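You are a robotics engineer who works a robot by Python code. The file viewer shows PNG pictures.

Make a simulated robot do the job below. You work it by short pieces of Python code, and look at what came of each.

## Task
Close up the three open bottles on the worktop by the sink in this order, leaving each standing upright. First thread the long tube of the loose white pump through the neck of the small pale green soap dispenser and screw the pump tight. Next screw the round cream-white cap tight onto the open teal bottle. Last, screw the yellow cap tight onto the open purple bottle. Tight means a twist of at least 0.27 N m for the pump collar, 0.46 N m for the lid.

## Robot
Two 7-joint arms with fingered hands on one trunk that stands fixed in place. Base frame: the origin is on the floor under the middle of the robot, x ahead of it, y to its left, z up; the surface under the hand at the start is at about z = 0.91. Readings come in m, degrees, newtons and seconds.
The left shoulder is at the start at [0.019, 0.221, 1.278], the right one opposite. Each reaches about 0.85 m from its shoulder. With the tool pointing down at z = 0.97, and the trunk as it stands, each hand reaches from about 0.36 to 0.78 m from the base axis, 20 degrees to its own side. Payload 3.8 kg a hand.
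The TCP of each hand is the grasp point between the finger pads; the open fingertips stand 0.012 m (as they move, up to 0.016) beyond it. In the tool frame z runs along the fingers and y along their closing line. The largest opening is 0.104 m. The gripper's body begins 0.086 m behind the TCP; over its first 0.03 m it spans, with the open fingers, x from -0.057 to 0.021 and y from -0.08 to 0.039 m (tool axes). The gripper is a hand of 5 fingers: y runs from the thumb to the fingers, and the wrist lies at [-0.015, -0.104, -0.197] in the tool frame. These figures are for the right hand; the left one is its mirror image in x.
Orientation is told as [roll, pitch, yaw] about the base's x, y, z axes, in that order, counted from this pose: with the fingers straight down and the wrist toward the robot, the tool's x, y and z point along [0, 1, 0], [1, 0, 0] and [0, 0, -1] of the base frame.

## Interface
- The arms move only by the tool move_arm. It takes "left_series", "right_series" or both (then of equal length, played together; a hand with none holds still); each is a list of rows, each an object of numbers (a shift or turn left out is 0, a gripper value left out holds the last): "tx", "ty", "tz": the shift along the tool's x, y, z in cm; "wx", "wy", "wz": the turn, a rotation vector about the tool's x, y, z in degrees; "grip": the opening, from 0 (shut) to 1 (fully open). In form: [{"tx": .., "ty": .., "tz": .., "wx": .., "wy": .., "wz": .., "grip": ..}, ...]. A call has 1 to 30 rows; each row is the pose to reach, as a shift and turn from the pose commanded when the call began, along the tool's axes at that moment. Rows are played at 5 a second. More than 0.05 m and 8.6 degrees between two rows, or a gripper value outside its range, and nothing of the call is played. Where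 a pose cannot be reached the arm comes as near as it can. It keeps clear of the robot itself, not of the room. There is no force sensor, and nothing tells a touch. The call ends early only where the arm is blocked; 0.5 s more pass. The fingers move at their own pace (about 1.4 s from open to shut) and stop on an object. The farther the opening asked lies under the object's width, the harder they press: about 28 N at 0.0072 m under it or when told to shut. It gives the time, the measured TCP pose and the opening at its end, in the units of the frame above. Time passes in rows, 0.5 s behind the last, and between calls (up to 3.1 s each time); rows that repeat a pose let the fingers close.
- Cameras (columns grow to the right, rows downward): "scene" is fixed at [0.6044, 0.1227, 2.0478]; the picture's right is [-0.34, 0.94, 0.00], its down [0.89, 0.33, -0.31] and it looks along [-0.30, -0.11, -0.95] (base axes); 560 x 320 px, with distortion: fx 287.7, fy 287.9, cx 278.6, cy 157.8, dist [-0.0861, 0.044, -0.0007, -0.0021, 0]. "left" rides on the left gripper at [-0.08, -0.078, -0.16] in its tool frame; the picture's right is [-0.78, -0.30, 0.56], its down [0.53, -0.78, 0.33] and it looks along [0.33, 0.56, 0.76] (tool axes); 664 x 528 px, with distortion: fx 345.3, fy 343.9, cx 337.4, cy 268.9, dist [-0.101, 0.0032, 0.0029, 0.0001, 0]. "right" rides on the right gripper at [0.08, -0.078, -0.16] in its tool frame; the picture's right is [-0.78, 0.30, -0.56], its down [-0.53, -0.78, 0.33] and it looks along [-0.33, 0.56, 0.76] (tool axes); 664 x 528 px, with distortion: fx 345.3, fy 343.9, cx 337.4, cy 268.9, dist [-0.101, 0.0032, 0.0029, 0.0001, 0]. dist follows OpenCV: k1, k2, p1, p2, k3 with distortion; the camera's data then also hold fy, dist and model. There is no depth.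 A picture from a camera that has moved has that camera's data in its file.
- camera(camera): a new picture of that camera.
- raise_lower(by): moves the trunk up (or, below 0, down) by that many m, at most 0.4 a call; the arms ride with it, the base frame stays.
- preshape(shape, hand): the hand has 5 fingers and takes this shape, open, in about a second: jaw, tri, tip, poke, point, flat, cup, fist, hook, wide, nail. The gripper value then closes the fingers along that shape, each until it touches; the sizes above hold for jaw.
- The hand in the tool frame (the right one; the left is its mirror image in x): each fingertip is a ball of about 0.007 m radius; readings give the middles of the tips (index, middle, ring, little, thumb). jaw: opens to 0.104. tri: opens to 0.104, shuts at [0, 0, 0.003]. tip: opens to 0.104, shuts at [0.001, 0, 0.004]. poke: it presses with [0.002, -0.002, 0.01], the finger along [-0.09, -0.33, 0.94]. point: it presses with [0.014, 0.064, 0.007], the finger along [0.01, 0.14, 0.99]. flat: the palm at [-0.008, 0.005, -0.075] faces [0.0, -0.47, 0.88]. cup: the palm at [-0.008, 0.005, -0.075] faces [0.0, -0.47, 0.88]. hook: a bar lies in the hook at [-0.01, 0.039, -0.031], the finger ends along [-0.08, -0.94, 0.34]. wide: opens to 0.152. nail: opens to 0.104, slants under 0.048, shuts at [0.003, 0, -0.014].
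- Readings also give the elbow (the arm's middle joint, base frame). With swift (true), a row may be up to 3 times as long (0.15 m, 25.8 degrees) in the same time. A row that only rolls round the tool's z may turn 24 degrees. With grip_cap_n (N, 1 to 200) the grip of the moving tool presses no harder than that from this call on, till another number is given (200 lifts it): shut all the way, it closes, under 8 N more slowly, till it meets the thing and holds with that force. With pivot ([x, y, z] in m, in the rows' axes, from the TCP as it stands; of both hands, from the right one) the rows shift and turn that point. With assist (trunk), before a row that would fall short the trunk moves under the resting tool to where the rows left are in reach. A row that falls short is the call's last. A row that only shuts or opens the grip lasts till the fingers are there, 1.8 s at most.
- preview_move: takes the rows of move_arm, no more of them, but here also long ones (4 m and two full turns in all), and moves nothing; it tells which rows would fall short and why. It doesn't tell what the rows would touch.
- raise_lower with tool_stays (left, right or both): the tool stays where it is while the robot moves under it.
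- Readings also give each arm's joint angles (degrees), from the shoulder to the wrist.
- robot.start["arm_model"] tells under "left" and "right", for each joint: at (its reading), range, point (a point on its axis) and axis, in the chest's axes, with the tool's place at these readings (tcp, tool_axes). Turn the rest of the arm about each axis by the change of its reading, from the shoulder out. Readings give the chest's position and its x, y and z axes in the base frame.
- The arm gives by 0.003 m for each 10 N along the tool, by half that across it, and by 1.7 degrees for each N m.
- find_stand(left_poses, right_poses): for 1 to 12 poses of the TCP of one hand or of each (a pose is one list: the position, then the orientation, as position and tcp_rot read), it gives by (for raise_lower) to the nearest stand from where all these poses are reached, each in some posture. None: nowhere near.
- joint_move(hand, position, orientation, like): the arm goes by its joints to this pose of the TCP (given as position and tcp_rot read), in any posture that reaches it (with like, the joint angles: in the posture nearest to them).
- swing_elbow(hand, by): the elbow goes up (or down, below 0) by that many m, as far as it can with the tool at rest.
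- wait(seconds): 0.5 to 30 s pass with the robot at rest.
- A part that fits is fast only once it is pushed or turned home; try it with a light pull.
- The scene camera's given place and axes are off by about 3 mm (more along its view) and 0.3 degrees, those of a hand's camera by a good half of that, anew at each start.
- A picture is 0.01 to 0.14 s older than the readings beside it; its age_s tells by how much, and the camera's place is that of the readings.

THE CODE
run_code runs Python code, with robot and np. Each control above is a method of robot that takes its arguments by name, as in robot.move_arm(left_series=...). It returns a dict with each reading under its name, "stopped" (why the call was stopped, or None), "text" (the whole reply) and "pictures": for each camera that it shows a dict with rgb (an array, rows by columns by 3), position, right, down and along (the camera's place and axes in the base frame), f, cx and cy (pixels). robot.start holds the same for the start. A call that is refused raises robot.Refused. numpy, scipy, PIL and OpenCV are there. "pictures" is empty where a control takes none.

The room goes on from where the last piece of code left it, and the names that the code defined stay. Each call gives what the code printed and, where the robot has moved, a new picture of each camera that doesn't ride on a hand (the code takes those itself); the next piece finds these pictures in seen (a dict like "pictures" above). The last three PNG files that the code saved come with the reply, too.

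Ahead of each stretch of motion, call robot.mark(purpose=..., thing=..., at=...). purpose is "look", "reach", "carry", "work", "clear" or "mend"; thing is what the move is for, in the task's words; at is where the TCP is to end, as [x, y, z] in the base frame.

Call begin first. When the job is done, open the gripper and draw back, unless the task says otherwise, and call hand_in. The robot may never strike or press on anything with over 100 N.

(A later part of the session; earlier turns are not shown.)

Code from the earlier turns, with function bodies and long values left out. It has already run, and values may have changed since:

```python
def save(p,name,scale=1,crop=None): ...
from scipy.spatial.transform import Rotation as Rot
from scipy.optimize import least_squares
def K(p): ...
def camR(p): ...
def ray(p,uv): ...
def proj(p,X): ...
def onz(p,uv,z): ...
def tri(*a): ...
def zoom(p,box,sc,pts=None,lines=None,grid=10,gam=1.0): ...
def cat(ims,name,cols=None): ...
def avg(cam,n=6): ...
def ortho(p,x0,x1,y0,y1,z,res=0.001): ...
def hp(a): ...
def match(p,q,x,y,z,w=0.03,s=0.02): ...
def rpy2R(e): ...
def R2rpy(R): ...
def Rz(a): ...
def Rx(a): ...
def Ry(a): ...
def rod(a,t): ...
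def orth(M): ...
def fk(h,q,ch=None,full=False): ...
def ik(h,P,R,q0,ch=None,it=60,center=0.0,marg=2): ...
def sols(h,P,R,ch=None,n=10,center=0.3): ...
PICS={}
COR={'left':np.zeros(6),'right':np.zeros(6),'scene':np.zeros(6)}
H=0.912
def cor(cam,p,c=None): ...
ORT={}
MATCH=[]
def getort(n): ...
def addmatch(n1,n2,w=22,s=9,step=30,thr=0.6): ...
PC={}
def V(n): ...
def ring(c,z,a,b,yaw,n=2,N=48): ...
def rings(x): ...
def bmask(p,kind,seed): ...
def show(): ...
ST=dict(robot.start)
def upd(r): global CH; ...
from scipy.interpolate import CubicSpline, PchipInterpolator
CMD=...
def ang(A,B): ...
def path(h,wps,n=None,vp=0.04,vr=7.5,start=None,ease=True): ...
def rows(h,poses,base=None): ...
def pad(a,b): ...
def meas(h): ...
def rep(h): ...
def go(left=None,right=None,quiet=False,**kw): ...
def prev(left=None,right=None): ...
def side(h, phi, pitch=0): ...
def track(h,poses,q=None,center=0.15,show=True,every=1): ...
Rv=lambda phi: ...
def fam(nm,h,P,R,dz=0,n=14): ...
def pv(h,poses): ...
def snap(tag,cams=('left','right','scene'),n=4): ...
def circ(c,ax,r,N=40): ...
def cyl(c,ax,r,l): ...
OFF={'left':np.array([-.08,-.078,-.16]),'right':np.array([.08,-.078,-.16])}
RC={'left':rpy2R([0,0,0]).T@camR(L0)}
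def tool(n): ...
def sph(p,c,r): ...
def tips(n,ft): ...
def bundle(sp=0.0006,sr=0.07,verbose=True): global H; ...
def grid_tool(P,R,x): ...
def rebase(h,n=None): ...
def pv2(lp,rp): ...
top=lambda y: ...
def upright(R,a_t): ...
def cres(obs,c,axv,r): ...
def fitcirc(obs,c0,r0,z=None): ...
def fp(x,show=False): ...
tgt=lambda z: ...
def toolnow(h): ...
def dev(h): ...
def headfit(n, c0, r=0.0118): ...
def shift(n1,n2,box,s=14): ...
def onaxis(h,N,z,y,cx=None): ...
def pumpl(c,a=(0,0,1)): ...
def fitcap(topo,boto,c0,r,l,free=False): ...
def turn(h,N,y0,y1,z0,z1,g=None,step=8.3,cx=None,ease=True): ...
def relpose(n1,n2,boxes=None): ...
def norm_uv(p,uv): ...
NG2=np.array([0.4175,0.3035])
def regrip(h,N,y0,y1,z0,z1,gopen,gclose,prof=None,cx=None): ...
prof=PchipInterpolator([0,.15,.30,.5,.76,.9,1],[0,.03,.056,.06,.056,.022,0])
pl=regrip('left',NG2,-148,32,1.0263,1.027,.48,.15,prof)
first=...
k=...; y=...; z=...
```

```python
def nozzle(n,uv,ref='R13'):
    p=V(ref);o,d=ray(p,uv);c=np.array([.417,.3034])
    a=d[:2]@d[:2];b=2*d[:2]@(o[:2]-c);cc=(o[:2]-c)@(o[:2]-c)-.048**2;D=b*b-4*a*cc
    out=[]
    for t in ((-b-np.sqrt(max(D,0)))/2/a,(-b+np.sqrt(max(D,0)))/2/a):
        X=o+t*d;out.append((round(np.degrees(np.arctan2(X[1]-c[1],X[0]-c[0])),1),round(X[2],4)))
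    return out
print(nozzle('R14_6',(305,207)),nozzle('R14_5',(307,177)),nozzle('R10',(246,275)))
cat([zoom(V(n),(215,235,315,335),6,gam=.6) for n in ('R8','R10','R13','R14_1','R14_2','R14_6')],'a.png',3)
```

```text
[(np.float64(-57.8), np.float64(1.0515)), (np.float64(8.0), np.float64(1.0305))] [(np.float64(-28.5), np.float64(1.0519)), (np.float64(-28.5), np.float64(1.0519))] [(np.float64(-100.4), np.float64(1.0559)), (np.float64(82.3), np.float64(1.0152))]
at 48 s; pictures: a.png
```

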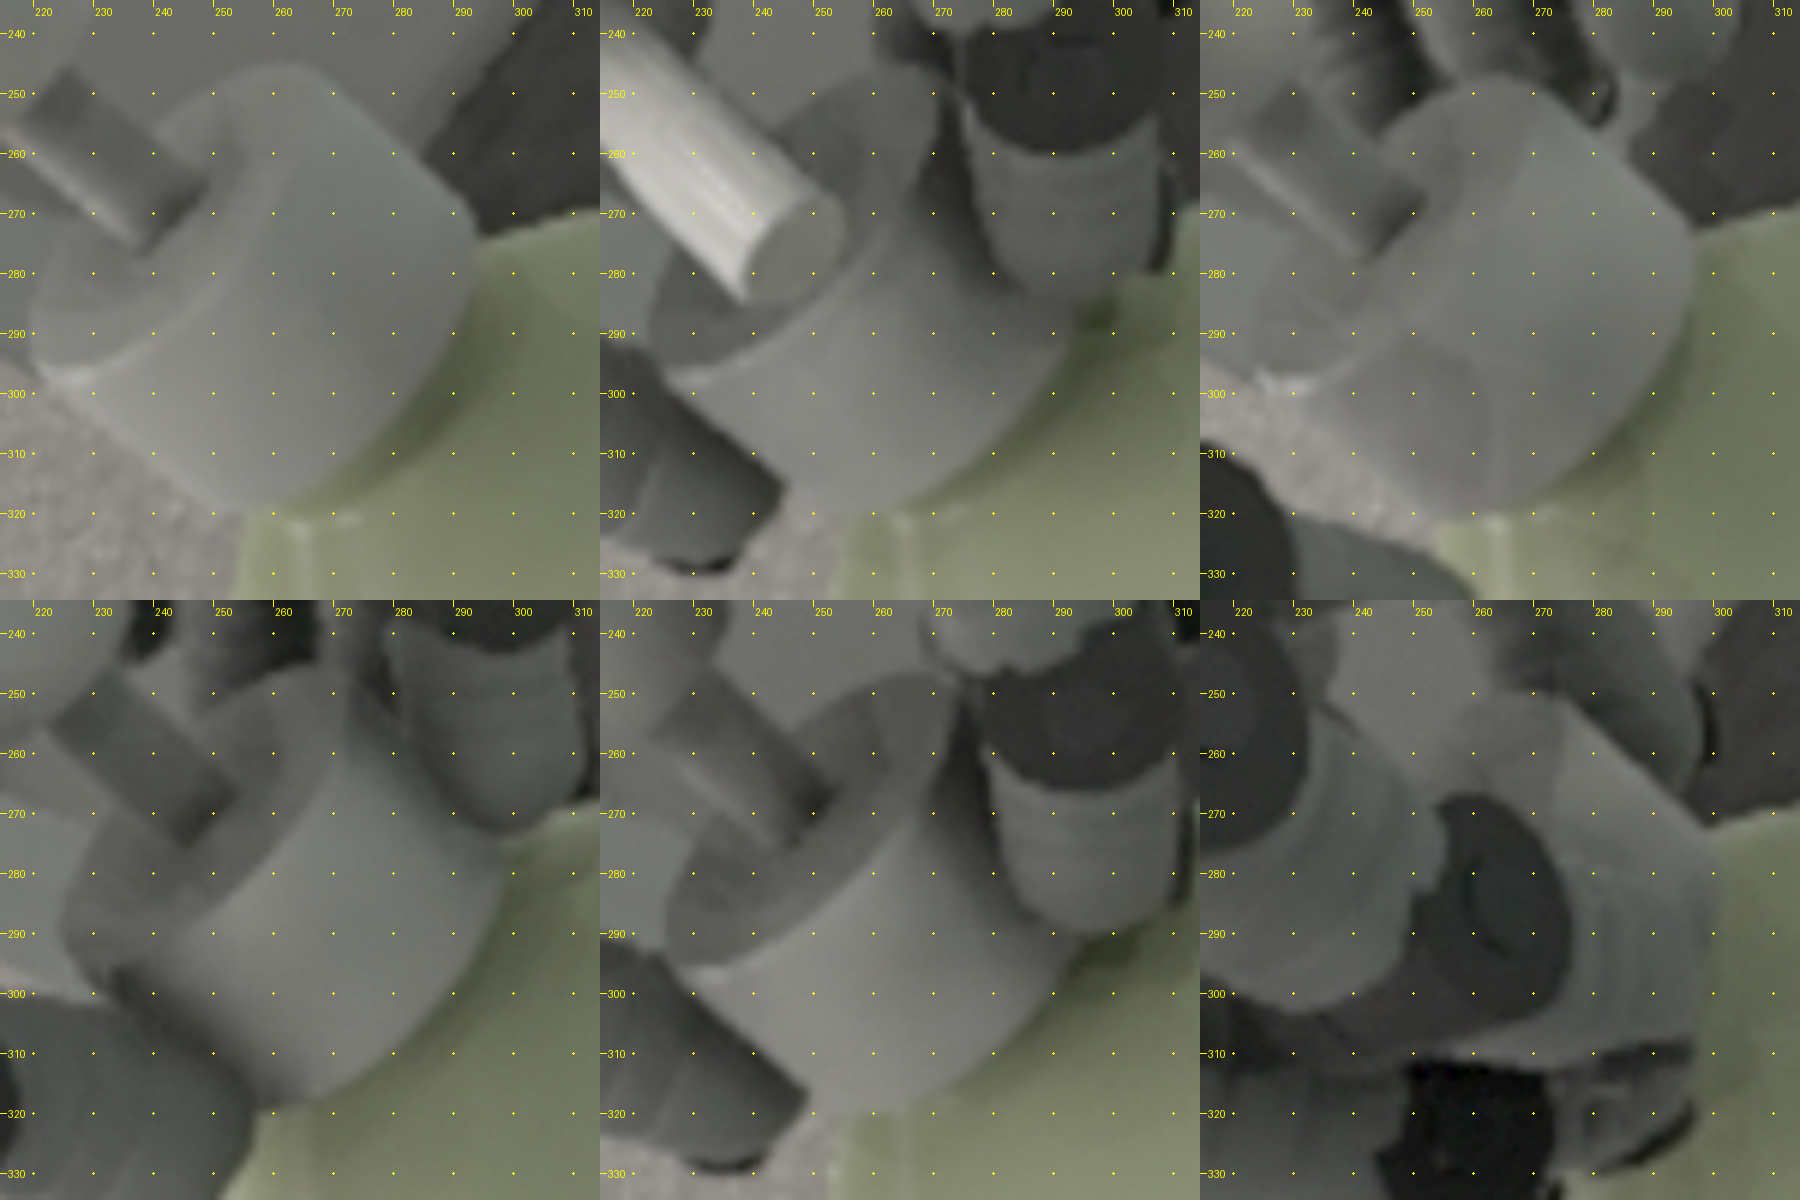

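```python
def regrip2(h,N,y0,y1,z0,z1,gopen,lift,pre=(2,4,7),post=(8,8,8,8,7,4),roll=14):
    P,R,g=CMD[h];out=[[P,R,gopen]];yy=y0
    for d,f in zip(pre,(.3,.75,1)):
        yy+=d;out.append([*onaxis(h,N,z0+lift*f,yy),gopen])
    Pm=out[-1][0];ye=y1-sum(post);n=int(np.ceil((ye-yy)/roll))
    for a in np.linspace(yy,ye,n+1)[1:]: out.append([Pm,top(a),gopen])
    yy=ye
    fs=np.cos(np.linspace(0,np.pi,len(post)+1))[1:]/2+.5
    for d,f in zip(post,fs):
        yy+=d;out.append([*onaxis(h,N,z1+(z0+lift-z1)*f,yy),gopen])
    return out
pl=regrip2('left',NG2,-166,70,z,1.0257,.48,.058)
print(len(pl),pv('left',pl))
robot.mark(purpose='reach',thing='pump collar',at=list(map(float,pl[-1][0])))
r=go(left=pl)
snap('15',('left','right'))
print(relpose('R13','R15'))
cat([zoom(V('L15'),(260,210,470,440),4,gam=.8),zoom(V('R15'),(145,165,385,405),4,gam=.7)],'a.png')
```

```text
23 left hand would fall short: row 17, 18, 19, 20, 21, 22, 23 (row 17: joint 1, 6, 7 at its end (1 is at the shoulder); short by 0.002 m and 121.0 degrees; another posture of the arm reaches the last pose; with assist the robot looks
t 54.1 chest [-0.0203, 0.0004, 1.2806]
left pos [0.4173 0.3021 1.0256] rot [-0.1, -0.2, 70.0] err mm [-2.1 -0.7 -0.1] err deg(base) [ 0.15 -0.16 -0.  ] open 0.0501 
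   q [-47.6, 131.6, 33.7, 122.1, 72.7, -83.0, 137.4] elbow [0.1931, 0.4295, 1.3944]
('shift mm', array([ 0.01, -0.02,  0.02]), 'turn deg', array([-0.008,  0.01 ,  0.003]), 793, 0.033)
at 54 s; pictures: scene, a.png
```

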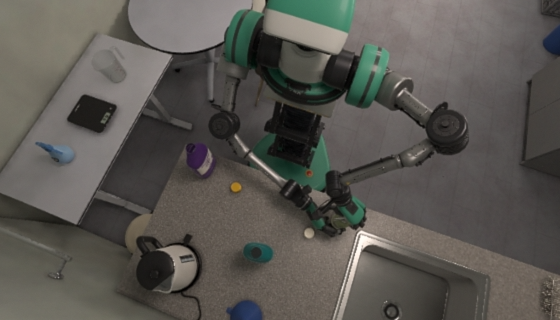

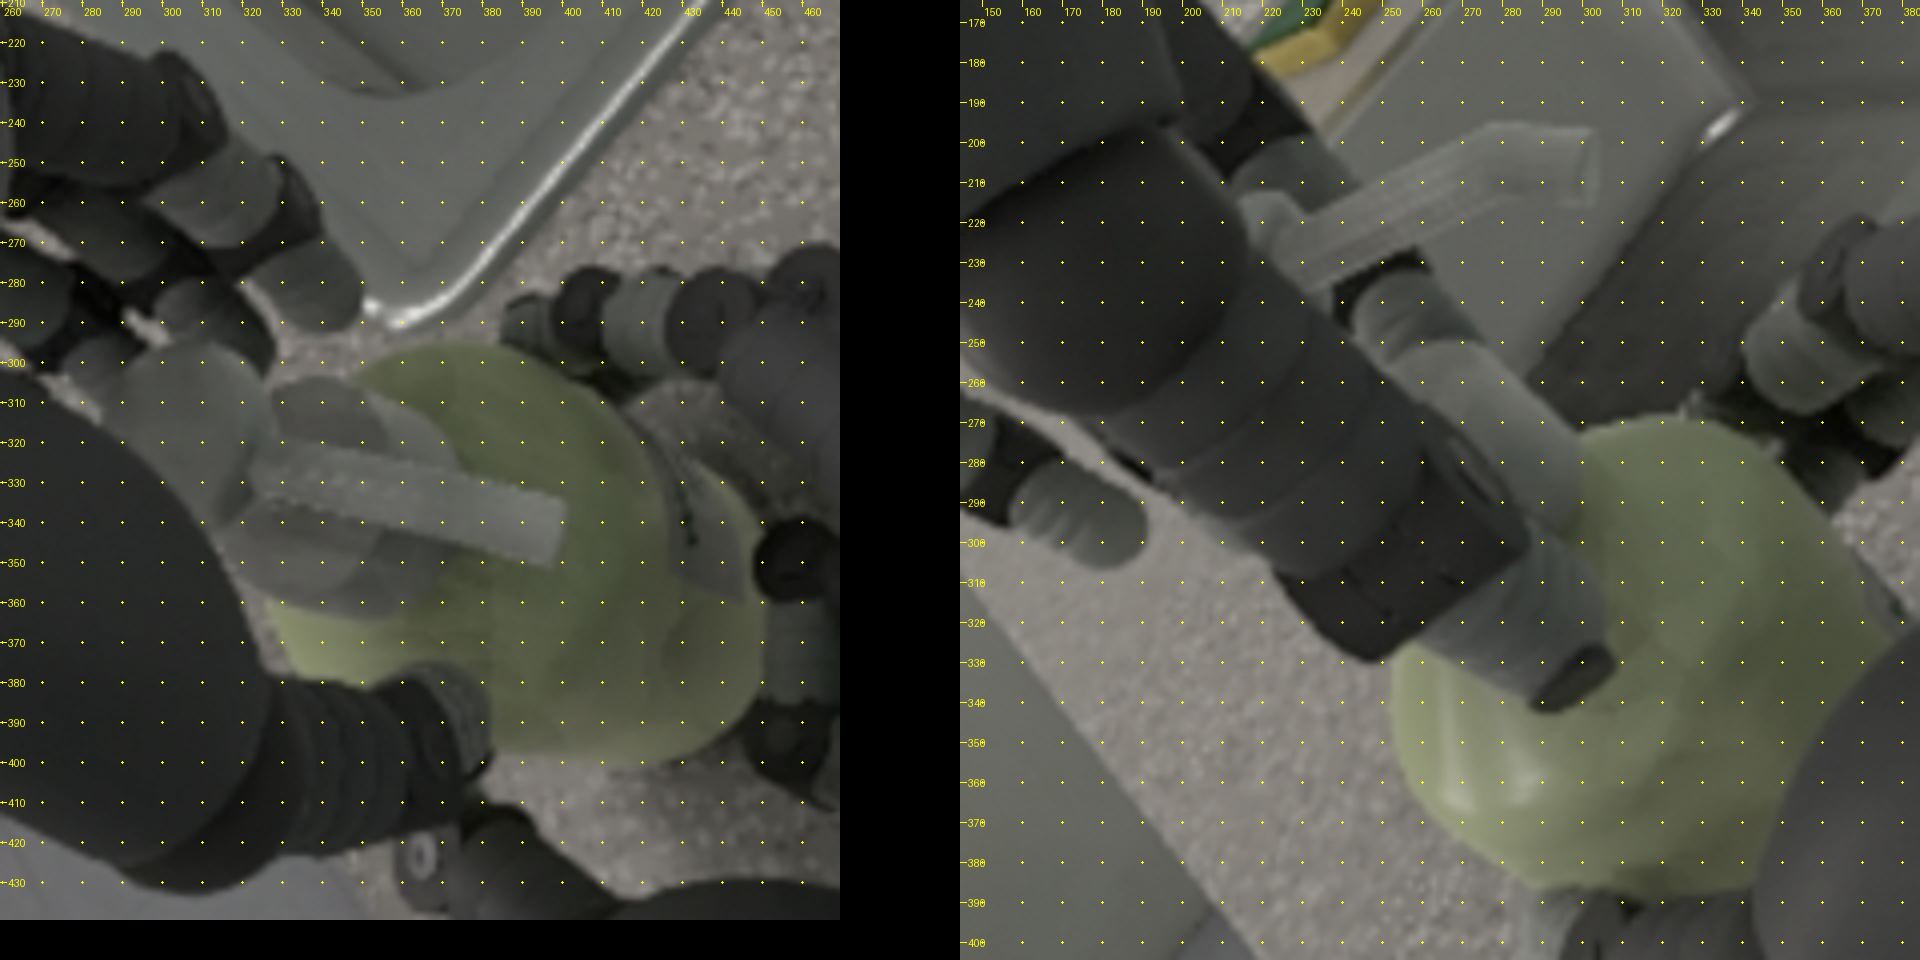

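```python
def rows(h,poses,base=None):
    P0,R0_,_=base or CMD[h];o=[];wl=np.zeros(3)
    for P,R,g in poses:
        t=R0_.T@(P-P0)*100;w=np.degrees(Rot.from_matrix(R0_.T@R).as_rotvec());n=np.linalg.norm(w)
        if n>90:
            w2=w-360*w/n
            if np.linalg.norm(w2-wl)<np.linalg.norm(w-wl): w=w2
        wl=w
        o.append(dict(tx=float(t[0]),ty=float(t[1]),tz=float(t[2]),wx=float(w[0]),wy=float(w[1]),wz=float(w[2]),grip=float(np.clip(g,0,1))))
    return o
robot.mark(purpose='work',thing='pump collar',at=[0.417,0.303,1.024])
y=70;z=1.0257;k=0
first=[[*CMD['left'][:2],.15]]
while y>-100:
    p=first+turn('left',NG2,y,y-41,z,z-.0004,g=.15,ease=False);first=[]
    r=go(left=p,quiet=True);y-=41;z-=.0004;k+=1
    snap(f'16_{k}',('right','left'),n=2)
    rp_=relpose('R13',f'R16_{k}');print(y,ST['left_tcp_rot'],ST['left_opening'],ST['right_tcp_rot'],rp_,r['left_fingertips'][0],r['left_fingertips'][4],shift('L15',f'L16_{k}',(365,326,405,356)))
    if rp_[3][2]<-0.25 or ST['left_tcp_rot'][2]-y>0.7 or r['stopped']: break
cat([zoom(V(f'L16_{i}'),(260,220,470,430),3,gam=.8,grid=20) for i in range(1,k+1)],'a.png',3)
```

```text
29 [0.0, -0.2, 29.1] 0.0252 [72.5, 0.1, 20.0] ('shift mm', array([0.25, 0.4 , 0.17]), 'turn deg', array([-0.11 ,  0.103, -0.098]), 793, 0.042) [-0.0067, 0.0197, 0.0037] [-0.0004, -0.018, 0.0025] (-6.54, -8.94, 0.942)
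-12 [-0.1, -0.2, -11.4] 0.0234 [72.7, 0.0, 19.5] ('shift mm', array([ 1.54, -0.24, -0.16]), 'turn deg', array([-0.003,  0.08 , -0.544]), 793, 0.076) [-0.0068, 0.0191, 0.0037] [-0.0069, -0.0162, 0.0023] (-8.07, -11.17, 0.451)
at 58 s; pictures: scene, a.png
```

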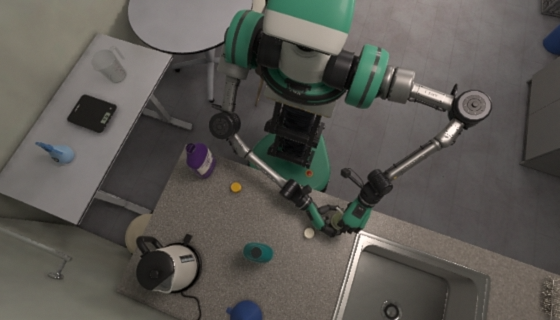

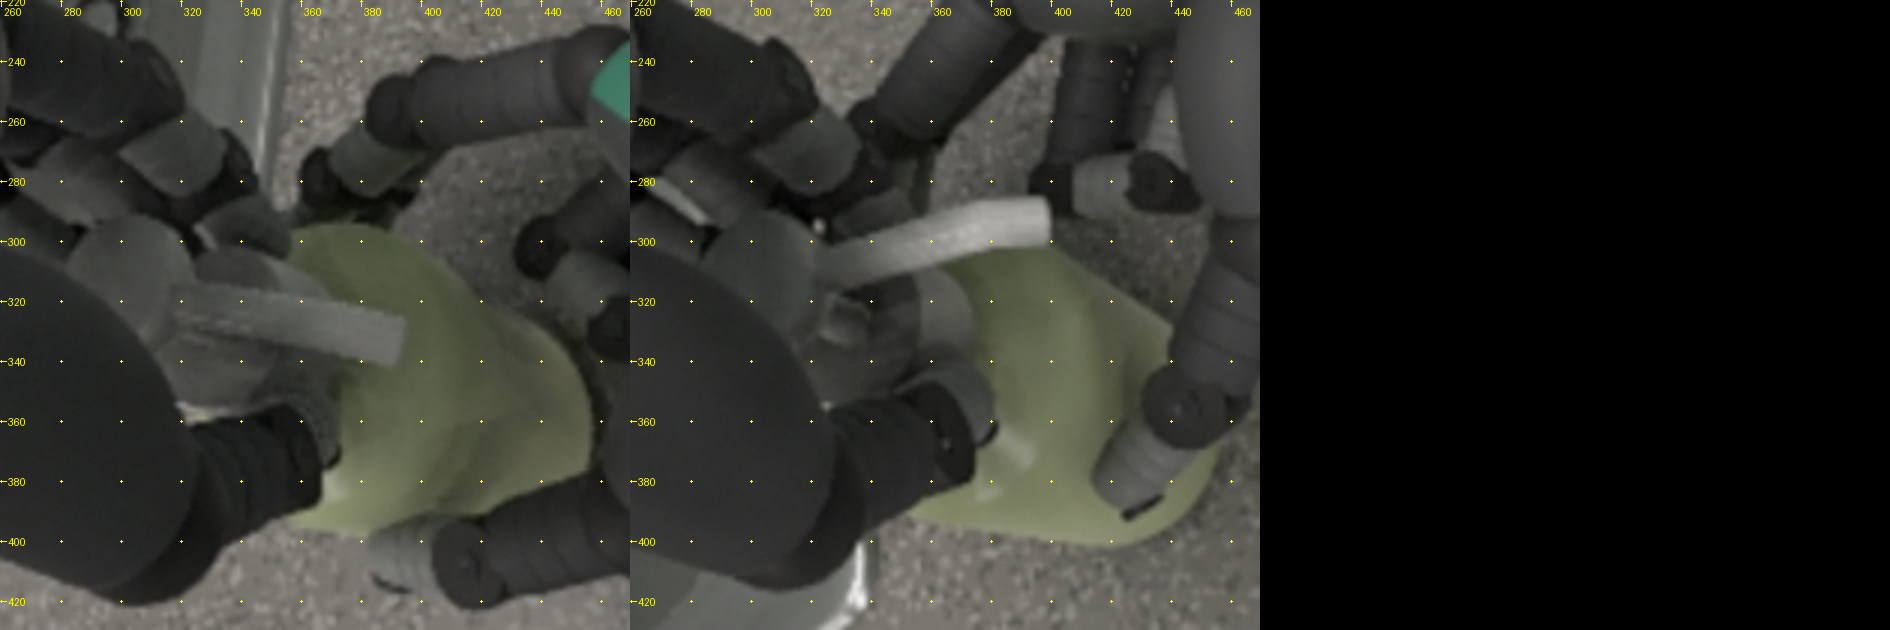

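```python
REFS=['L4','R1','L0','R0','R8']
def abspose(n,refs=None,step=16,w=16):
    """true tool pose of picture n from worktop texture"""
    h=PICS[n][0]
    for it in range(2):
        ORT.pop(n,None);k0=len(MATCH)
        for r_ in refs or REFS:
            if r_ in ORT and it==0 and r_ not in FRESH: ORT.pop(r_);FRESH.add(r_)
            addmatch(r_,n,w=w,s=7,step=step,thr=0.65)
        M=MATCH[k0:];del MATCH[k0:]
        if len(M)<12: print('few',len(M));return None
        X=[];U=[]
        for r_ in {m[0] for m in M}:
            p=V(r_);mm=[m for m in M if m[0]==r_];d=norm_uv(p,[m[2] for m in mm])@camR(p).T
            X.append(p['position']+d*((H-p['position'][2])/d[:,2:]));U.append(norm_uv(PICS[n][1],[m[3] for m in mm])[:,:2])
        X=np.concatenate(X);U=np.concatenate(U);o=np.array(PICS[n][1]['position']);Rm=camR(PICS[n][1]);sg=np.r_[[.0012]*3,[.003]*3]
        def res(x):
            c=COR[h]+x*sg;v=(X-(o+Rm@c[:3]))@(Rm@Rot.from_rotvec(c[3:]).as_matrix());e=((v[:,:2]/v[:,2:]-U)*345).ravel()/.25
            return np.r_[np.sign(e)*np.sqrt(2*np.log1p(e*e/2)),x]
        s=least_squares(res,np.zeros(6));PC[n]=s.x*sg
    ORT.pop(n,None)
    return ttool(n)
FRESH=set()
def ttool(n):
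    h,p=PICS[n];q=cor(h,p,PC.get(n,np.zeros(6)));R=camR(q)@RC[h].T;return np.array(q['position'])-R@OFF[h],R
def lag(n,P,R):
    a=abspose(n)
    if a is None: return
    print(n,'dev mm',np.round((a[0]-P)*1000,2),'deg',np.round(np.degrees(Rot.from_matrix(a[1]@R.T).as_rotvec()),2))
for n,yy,zz in (('L13',32,1.027),('L15',70,1.0257),('L10',-32,1.028),('L14',-100,1.0258),('L16_1',29,1.0253),('L16_2',-12,1.0249)):
    lag(n,*onaxis('left',NG2,zz,yy))
```

```text
L13 dev mm [ 0.65 -0.14  1.1 ] deg [ 0.02 -0.3   0.18]
L15 dev mm [ 0.2  -0.5   1.66] deg [ 0.1  -0.2  -0.08]
L10 dev mm [-0.71 -0.64  2.88] deg [ 0.02 -0.08  0.02]
L14 dev mm [-0.5  -0.43  2.08] deg [-0.27 -0.02  0.35]
L16_1 dev mm [ 0.3  -0.52  1.23] deg [ 0.14 -0.25  0.18]
L16_2 dev mm [-0.26 -0.68  1.82] deg [-0.19 -0.22  0.62]
at 58 s; pictures: none, as the robot has not moved
```

```python
p=[[*CMD['left'][:2],.05]]+turn('left',NG2,y,y-14,z,z,g=.05,step=5,ease=False)
r=go(left=p,quiet=True,grip_cap_n=200);y-=14
snap('17',('right','left'),n=3)
print(y,ST['left_tcp_rot'],ST['left_opening'],ST['right_tcp_rot'],relpose('R13','R17'),r['left_fingertips'],r['right_fingertips'])
lag('L17',*CMD['left'][:2])
cat([zoom(V(n),(260,220,470,430),4,gam=.8,grid=20) for n in ('L16_2','L17')]+[zoom(V(n),(160,200,370,410),4,gam=.7,grid=20) for n in ('R16_2','R17')],'a.png',2)
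```

```text
-26 [0.0, 0.0, -25.0] 0.0239 [72.7, 0.1, 19.2] ('shift mm', array([ 2.53, -0.12, -0.32]), 'turn deg', array([-0.054,  0.143, -0.865]), 793, 0.077) [[-0.0085, 0.0207, 0.0037], [0.0116, 0.0199, 0.0033], [0.0277, 0.0164, 0.0012], [0.0432, 0.0166, -0.0128], [-0.007, -0.0166, 0.0019]] [[0.0091, 0.0347, 0.003], [-0.0088, 0.0343, 0.0043], [-0.0249, -0.0051, -0.0653], [-0.037, -0.0065, -0.0702], [0.0014, -0.0371, 0.0025]]
L17 dev mm [-0.13  0.23  1.86] deg [-0.14 -0.    1.09]
at 59 s; pictures: scene, a.png
```

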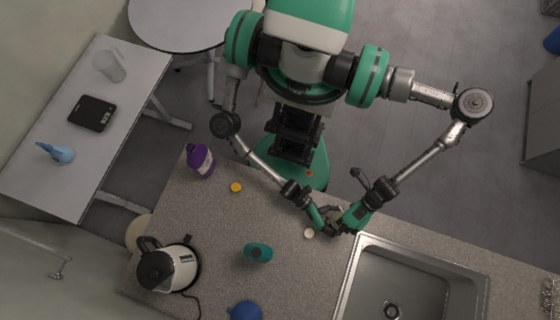

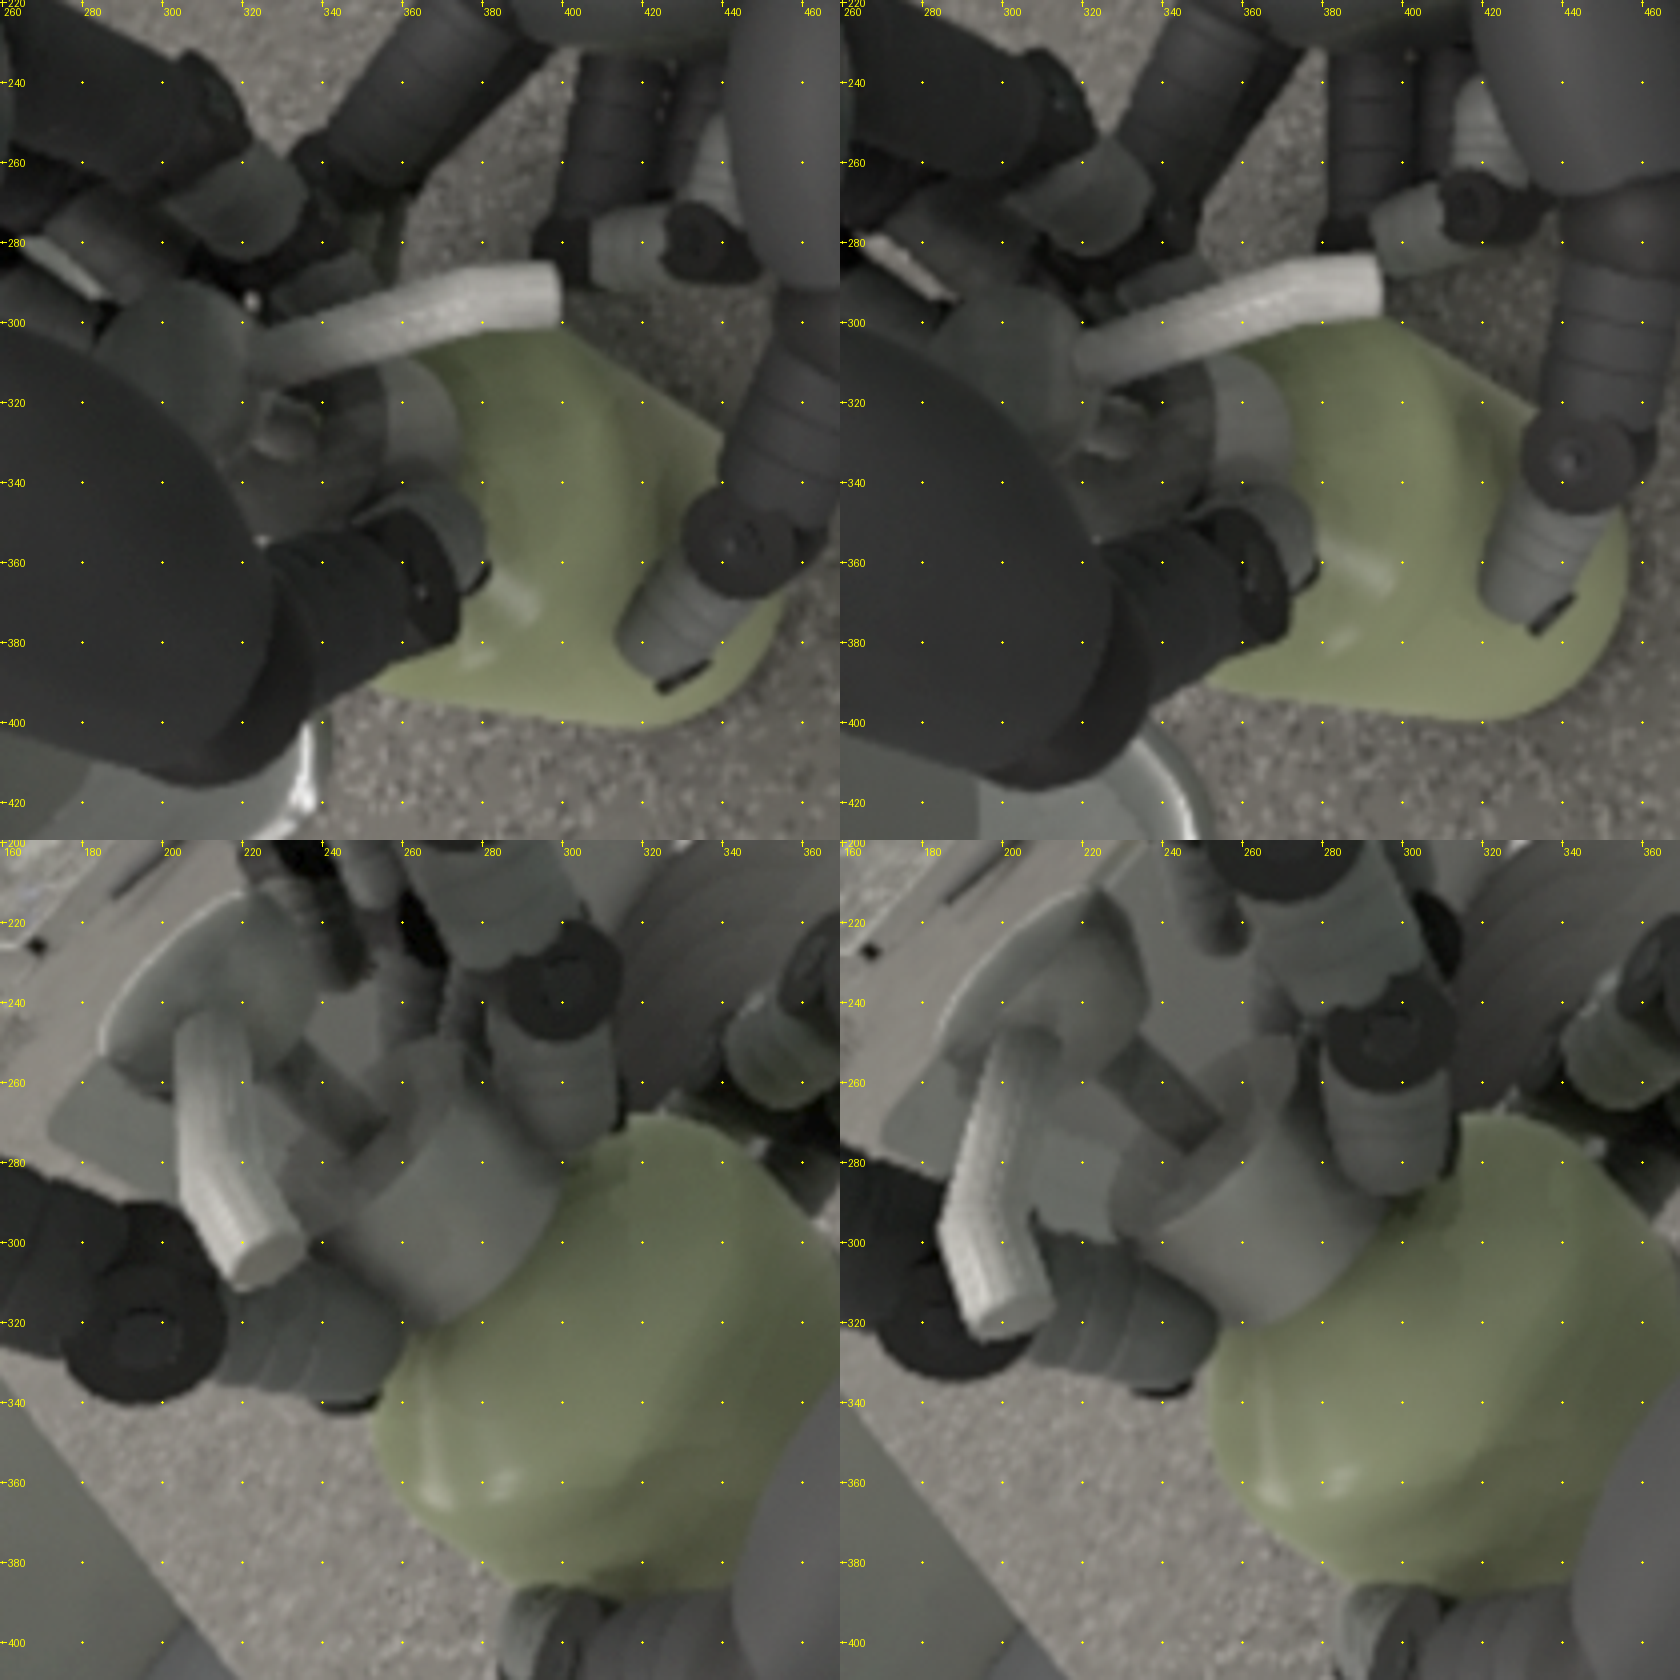

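```python
NT=np.array([0.6292,0.0587,1.1445]);NP=np.array([0.3915,-0.273,1.137])
def purple_clear(el,wr):
    best=9
    for s in np.linspace(0,1,30):
        X=el+(wr-el)*s; rad=0.05 if s<.15 else (0.035 if s<.45 else 0.025 if s<.75 else .04)
        for z in np.linspace(H,1.14,12):
            f=np.clip((z-1.06)/.065,0,1);a=.051+(.02-.051)*f;b=.034+(.02-.034)*f
            best=min(best,np.linalg.norm(ring(NP,z,a,b,0,2.4,16)-X,axis=1).min()-rad)
    return best
for dz in (0,0.1):
  for pitch,zz in ((25,1.04),(35,1.04)):
    Rh=side('right',100,pitch);Ph=np.array([NT[0],NT[1],zz]);W=Ph+Rh@[-.015,-.104,-.197];Sh=np.array([.02,-.222,1.279+dz])
    d=np.linalg.norm(W-Sh);u=(W-Sh)/d;l1,l2=.297,.352;a=(l1*l1-l2*l2+d*d)/2/d;rr=np.sqrt(l1*l1-a*a)
    dn=np.array([0,0,-1.]);dn-=u*(dn@u);dn/=np.linalg.norm(dn);out=np.cross(dn,u);out*=-np.sign(out[1])
    print(dz,pitch,W.round(3),round(d,3),[(s,round(purple_clear(Sh+a*u+rr*(dn*np.cos(np.radians(s))+out*np.sin(np.radians(s))),W),3)) for s in (0,20,40,60,80,100,130)])
def fs(l=None,r=None):
    a={}
    if l:a['left_poses']=[[*map(float,P),*map(float,R2rpy(R))] for P,R in l]
    if r:a['right_poses']=[[*map(float,P),*map(float,R2rpy(R))] for P,R in r]
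    return robot.find_stand(**a)['text']
for ys in ((60,-90),(70,-100),(85,-115),(110,-140)):
    print(ys,fs(l=[onaxis('left',NT,1.148,yy) for yy in ys],r=[(Ph,Rh)]))
```

```text
0 25 [ 0.559 -0.141  1.11 ] 0.571 [(0, np.float64(0.039)), (20, np.float64(0.009)), (40, np.float64(-0.014)), (60, np.float64(-0.029)), (80, np.float64(-0.026)), (100, np.float64(0.002)), (130, np.float64(0.045))]
0 35 [ 0.556 -0.127  1.141] 0.562 [(0, np.float64(0.051)), (20, np.float64(0.019)), (40, np.float64(-0.006)), (60, np.float64(-0.024)), (80, np.float64(-0.005)), (100, np.float64(0.025)), (130, np.float64(0.071))]
0.1 25 [ 0.559 -0.141  1.11 ] 0.608 [(0, np.float64(0.051)), (20, np.float64(0.029)), (40, np.float64(0.01)), (60, np.float64(0.004)), (80, np.float64(0.014)), (100, np.float64(0.033)), (130, np.float64(0.065))]
0.1 35 [ 0.556 -0.127  1.141] 0.595 [(0, np.float64(0.06)), (20, np.float64(0.036)), (40, np.float64(0.018)), (60, np.float64(0.017)), (80, np.float64(0.033)), (100, np.float64(0.055)), (130, np.float64(0.091))]
(60, -90) by: None
(70, -100) by: None
(85, -115) by: None
(110, -140) by: None
at 59 s; pictures: scene
```

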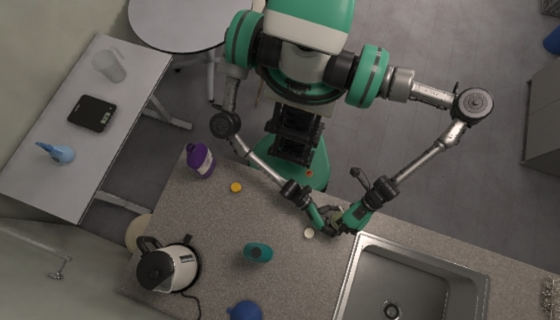

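```python
for h in ('left','right'):
    ok=[]
    for yy in range(-120,121,10):
        t=fs(**{h[0]:[onaxis(h,NT,1.148,yy)]}); ok.append((yy,t.replace('by: ','')[:12]))
    print(h,ok)
for nm,h,phi in (('teal L hold','left',-80),('teal R hold','right',100)):
    for pitch in (20,35):
        print(nm,pitch,fs(**{h[0]:[(np.array([NT[0],NT[1],1.04]),side(h,phi,pitch))]}))
for h in ('left','right'):
    print(h,[(yy,fs(**{h[0]:[onaxis(h,NP,1.14,yy)]}).replace('by: ','')[:12]) for yy in range(-180,181,20)])
for phi in (-90,-100,-110): print(phi,[fs(l=[(np.array([NP[0],NP[1],1.02]),side('left',phi,pitch))]) for pitch in (10,25,40)])
```

```text
left [(-120, 'None'), (-110, 'None'), (-100, 'None'), (-90, 'None'), (-80, 'None'), (-70, 'None'), (-60, '0.0'), (-50, '0.0'), (-40, '0.0'), (-30, '0.0'), (-20, '0.0'), (-10, '0.0'), (0, '0.0'), (10, '0.0'), (20, '0.0'), (30, '0.0'), (40, '0.0'), (50, '0.0'), (60, 'None'), (70, 'None'), (80, 'None'), (90, 'None'), (100, 'None'), (110, 'None'), (120, 'None')]
right [(-120, 'None'), (-110, 'None'), (-100, 'None'), (-90, 'None'), (-80, 'None'), (-70, 'None'), (-60, 'None'), (-50, 'None'), (-40, 'None'), (-30, 'None'), (-20, 'None'), (-10, '0.0'), (0, '0.0'), (10, '0.0'), (20, '0.0'), (30, '0.0'), (40, '0.0'), (50, '0.0'), (60, 'None'), (70, 'None'), (80, 'None'), (90, 'None'), (100, 'None'), (110, 'None'), (120, 'None')]
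teal L hold 20 by: -0.1
teal L hold 35 by: 0.0
teal R hold 20 by: -0.2
teal R hold 35 by: -0.2
left [(-180, 'None'), (-160, 'None'), (-140, 'None'), (-120, 'None'), (-100, '0.0'), (-80, '0.0'), (-60, '0.0'), (-40, '0.0'), (-20, '0.0'), (0, 'None'), (20, 'None'), (40, 'None'), (60, 'None'), (80, 'None'), (100, 'None'), (120, 'None'), (140, 'None'), (160, 'None'), (180, 'None')]
right [(-180, '0.0'), (-160, '0.0'), (-140, '0.0'), (-120, '0.0'), (-100, '0.0'), (-80, '0.0'), (-60, '0.0'), (-40, '0.0'), (-20, '0.0'), (0, '0.0'), (20, '0.0'), (40, '0.0'), (60, '0.0'), (80, '0.0'), (100, '0.0'), (120, '0.0'), (140, '0.0'), (160, '0.0'), (180, '0.0')]
-90 ['by: -0.2', 'by: -0.1', 'by: -0.1']
-100 ['by: -0.1', 'by: -0.1', 'by: -0.1']
-110 ['by: -0.1', 'by: -0.1', 'by: -0.1']
at 59 s; pictures: scene
```

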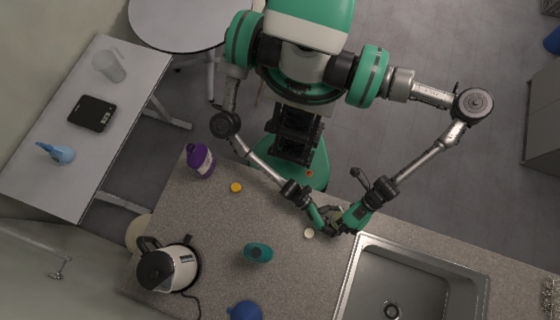

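```python
def swiv(Ph,Rh,dz=0):
    W=Ph+Rh@[-.015,-.104,-.197];Sh=np.array([.02,-.222,1.279+dz])
    d=np.linalg.norm(W-Sh);u=(W-Sh)/d;l1,l2=.2936,.329;a=(l1*l1-l2*l2+d*d)/2/d;rr=np.sqrt(l1*l1-a*a)
    dn=np.array([0,0,-1.]);dn-=u*(dn@u);dn/=np.linalg.norm(dn);out=np.cross(dn,u);out*=-np.sign(out[1])
    return W.round(3),round(d,3),[(s,round(float(purple_clear(Sh+a*u+rr*(dn*np.cos(np.radians(s))+out*np.sin(np.radians(s))),W)),3)) for s in (0,20,40,60,80,100,130)]
Pc,Rc,_=CMD['right']
for phi in (100,92,85):
  for pitch in (25,35,45):
    Rh=side('right',phi,pitch);Ph=np.array([NT[0],NT[1],1.045])
    dirn=np.array([np.cos(np.radians(phi)),np.sin(np.radians(phi)),0])
    print(phi,pitch,*swiv(Ph,Rh))
    print('      ',pv('right',[[Pc-.08*Rc[:,2],Rc,1],[np.array([.53,0.0,1.09]),Rh,1],[Ph-.075*dirn+[0,0,.04],Rh,1],[Ph,Rh,1]]))
Pl,Rl,_=CMD['left']
for y0,y1 in ((55,-65),(60,-70),(65,-75),(70,-80)):
    print(y0,y1,pv('left',[[Pl+[0,0,.07],Rl,.5],[*onaxis('left',[.5,.206],.93,55),.5],[*onaxis('left',[.54,.15],1.18,55),.5]]+[[*onaxis('left',NT,1.148,yy),.5] for yy in np.linspace(y0,y1,6)]))
```

```text
100 25 [ 0.559 -0.141  1.115] 0.569 [(0, 0.041), (20, 0.017), (40, -0.003), (60, -0.016), (80, -0.017), (100, 0.007), (130, 0.044)]
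       every row is in reach
100 35 [ 0.556 -0.127  1.146] 0.561 [(0, 0.054), (20, 0.026), (40, 0.005), (60, -0.013), (80, 0.003), (100, 0.03), (130, 0.069)]
       every row is in reach
100 45 [ 0.553 -0.107  1.174] 0.555 [(0, 0.067), (20, 0.035), (40, 0.014), (60, 0.002), (80, 0.023), (100, 0.052), (130, 0.093)]
       every row is in reach
92 25 [ 0.532 -0.13   1.115] 0.545 [(0, 0.05), (20, 0.022), (40, -0.0), (60, -0.015), (80, -0.02), (100, 0.006), (130, 0.048)]
       every row is in reach
92 35 [ 0.531 -0.115  1.146] 0.539 [(0, 0.062), (20, 0.033), (40, 0.009), (60, -0.009), (80, 0.001), (100, 0.03), (130, 0.074)]
       every row is in reach
92 45 [ 0.53  -0.095  1.174] 0.537 [(0, 0.076), (20, 0.042), (40, 0.02), (60, 0.002), (80, 0.021), (100, 0.053), (130, 0.099)]
       every row is in reach
85 25 [ 0.509 -0.116  1.115] 0.527 [(0, 0.06), (20, 0.031), (40, 0.006), (60, -0.007), (80, -0.016), (100, 0.008), (130, 0.054)]
       every row is in reach
85 35 [ 0.511 -0.102  1.146] 0.523 [(0, 0.073), (20, 0.041), (40, 0.015), (60, -0.002), (80, 0.002), (100, 0.032), (130, 0.08)]
       every row is in reach
85 45 [ 0.513 -0.082  1.174] 0.523 [(0, 0.087), (20, 0.047), (40, 0.026), (60, 0.007), (80, 0.023), (100, 0.056), (130, 0.104)]
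       every row is in reach
55 -65 every row is in reach
60 -70 every row is in reach
65 -75 every row is in reach
70 -80 every row is in reach
at 59 s; pictures: scene
```

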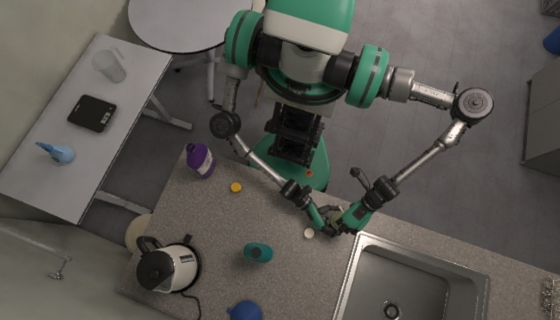

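```python
robot.mark(purpose='clear',thing='pale green soap dispenser',at=[0.445,0.23,1.10])
Pl,Rl,_=CMD['left'];Pc,Rc,_=CMD['right']
pl=[[Pl,Rl,.5]]*3
pr=[[Pc,Rc,.5],[Pc,Rc,.7],[Pc,Rc,.85],[Pc,Rc,.85]]
pr+=path('right',[(Pc-.085*Rc[:,2],Rc,.9)],start=pr[-1],vp=.022)
r=go(left=pl,right=pr)
snap('18',('left','right'),n=3)
lag('L18',*CMD['left'][:2])
b=[meas(h)[0] for h in ('left','right')];c0=np.array(ST['chest position'])
r=upd(robot.raise_lower(by=0.1));print(r['text'])
snap('19',n=3)
for h,x in zip(('left','right'),b): print(meas(h)[0]-x)
save(V('R19'),'r.png',1.5);save(V('L19'),'l.png',1.5)
```

```text
t 63.6 chest [-0.0209, -0.0003, 1.2785]
left pos [0.416  0.302  1.0262] rot [-0.1, 0.0, -25.7] err mm [-0.6  0.3  1.3] err deg(base) [-0.09  0.04  0.3 ] open 0.0516 
   q [-6.0, 104.6, -8.4, 124.2, 84.6, -31.9, 13.6] elbow [0.0558, 0.506, 1.3438]
right pos [0.4456 0.2228 1.0036] rot [72.7, -0.1, 20.0] err mm [-1.3 -1.  -0.3] err deg(base) [-0.25 -0.2  -0.  ] open 0.0905 
   q [70.5, 15.9, -101.6, 81.1, -118.3, -6.0, -91.4] elbow [0.2851, -0.2731, 1.1687]
L18 dev mm [-0.06 -0.65  2.34] deg [-0.12  0.02  0.33]
time: 65.4
left_position: [0.4159, 0.3023, 1.1235]
left_tcp_rot: [-0.1, 0.1, -25.7]
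left_opening: 0.0517
left_shape: jaw
left_fingertips: [[-0.0053, 0.0329, 0.0048], [0.0109, 0.0339, 0.0037], [0.0279, 0.0329, 0.0013], [0.0431, 0.0357, -0.0127], [-0.0007, -0.0344, 0.0026]]
left_joint angles: [5.1, 88.7, -14.8, 122.3, 77.8, -45.9, 9.9]
left_elbow: [0.0378, 0.5121, 1.3659]
right_position: [0.4456, 0.225, 1.1014]
right_tcp_rot: [72.7, 0.0, 20.1]
right_opening: 0.0905
right_shape: tri
right_fingertips: [[0.0088, 0.0534, 0.0035], [-0.0095, 0.0525, 0.0038], [-0.0246, -0.0073, -0.0554], [-0.037, -0.0079, -0.0622], [0.0002, -0.0544, 0.0027]]
right_joint angles: [71.7, 14.0, -105.9, 78.3, -117.2, -9.3, -88.6]
right_elbow: [0.2839, -0.2654, 1.2775]
trunk travel left (down, up): [-0.45, 0.006]
chest position: [-0.0299, 0.0008, 1.379]
chest axes: [[1.0, 0.0, -0.0008], [0.0, 1.0, -0.0003], [0.0008, 0.0003, 1.0]]
[-0.0001  0.0003  0.0973]
[0.     0.0022 0.0978]
at 65 s; pictures: scene, r.png, l.png
```

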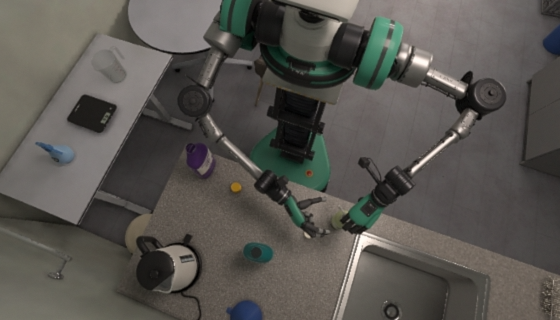

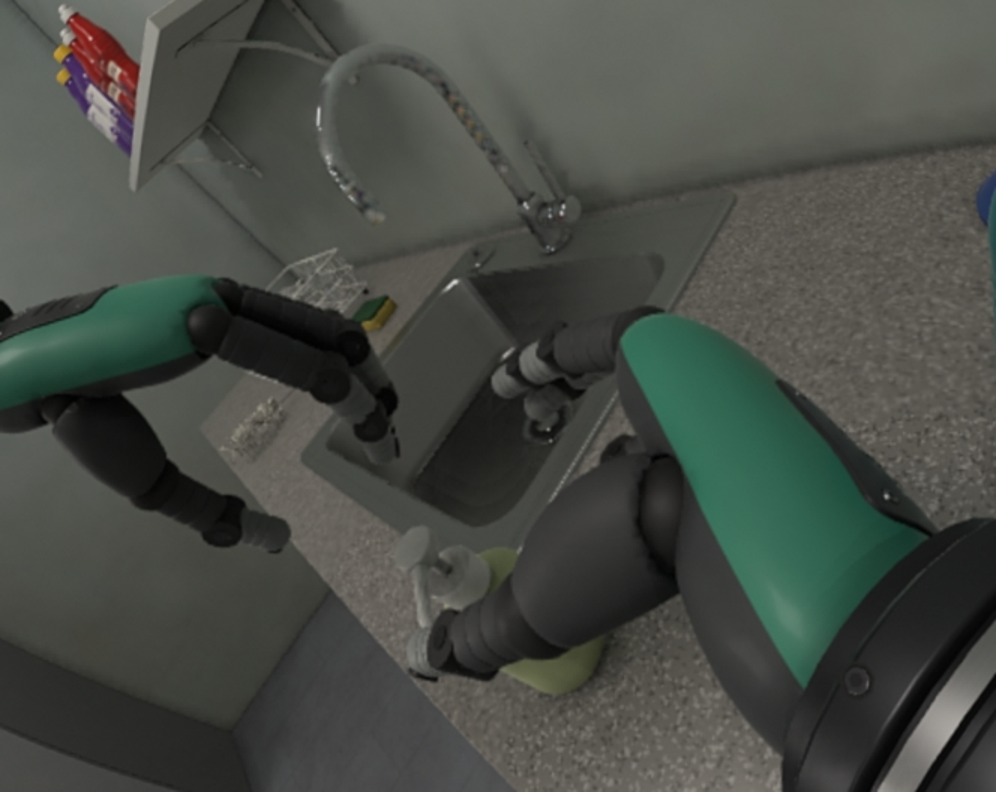

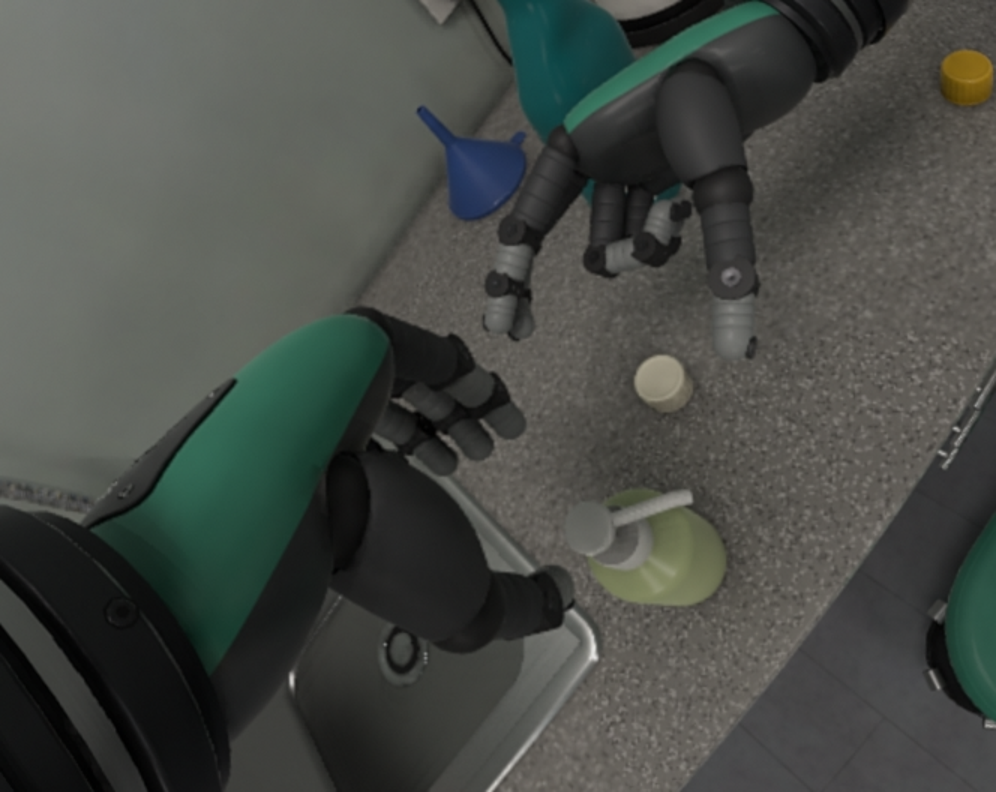

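```python
for h,n in (('left','L19'),('right','R19')):
    a=abspose(n);print(h,a[0],R2rpy(a[1]),CMD[h][0],R2rpy(CMD[h][1]));CMD[h][0]=a[0].copy()
robot.mark(purpose='reach',thing='teal bottle',at=[0.629,0.056,1.045])
r=upd(robot.preshape(shape='jaw',hand='right'));CMD['right'][2]=1.0
cr=np.array([0.5002,0.2059,0.9334]);ye=np.array([0.4297,-0.1221,0.9311])
cl=lambda c,r1,r2:[circ(c,[0,0,1],r1),circ([c[0],c[1],H],[0,0,1],r2)]
cat([zoom(V('L19'),(410,225,475,285),9,lines=cl(cr,.0195,.02)),zoom(V('R1'),(45,285,155,385),5.5,lines=cl(cr,.0195,.02)),zoom(V('L19'),(615,25,664,80),10,lines=cl(ye,.0195,.02))],'a.png')
```

```text
left [0.4164 0.3014 1.1246] [ -0.1732   0.0283 -25.6928] [0.4166 0.3017 1.0249] [  0.   0. -26.]
right [0.4469 0.2255 1.1011] [72.6141  0.0577 19.95  ] [0.4469 0.2238 1.0039] [73.  0. 20.]
at 66 s; pictures: scene, a.png
```

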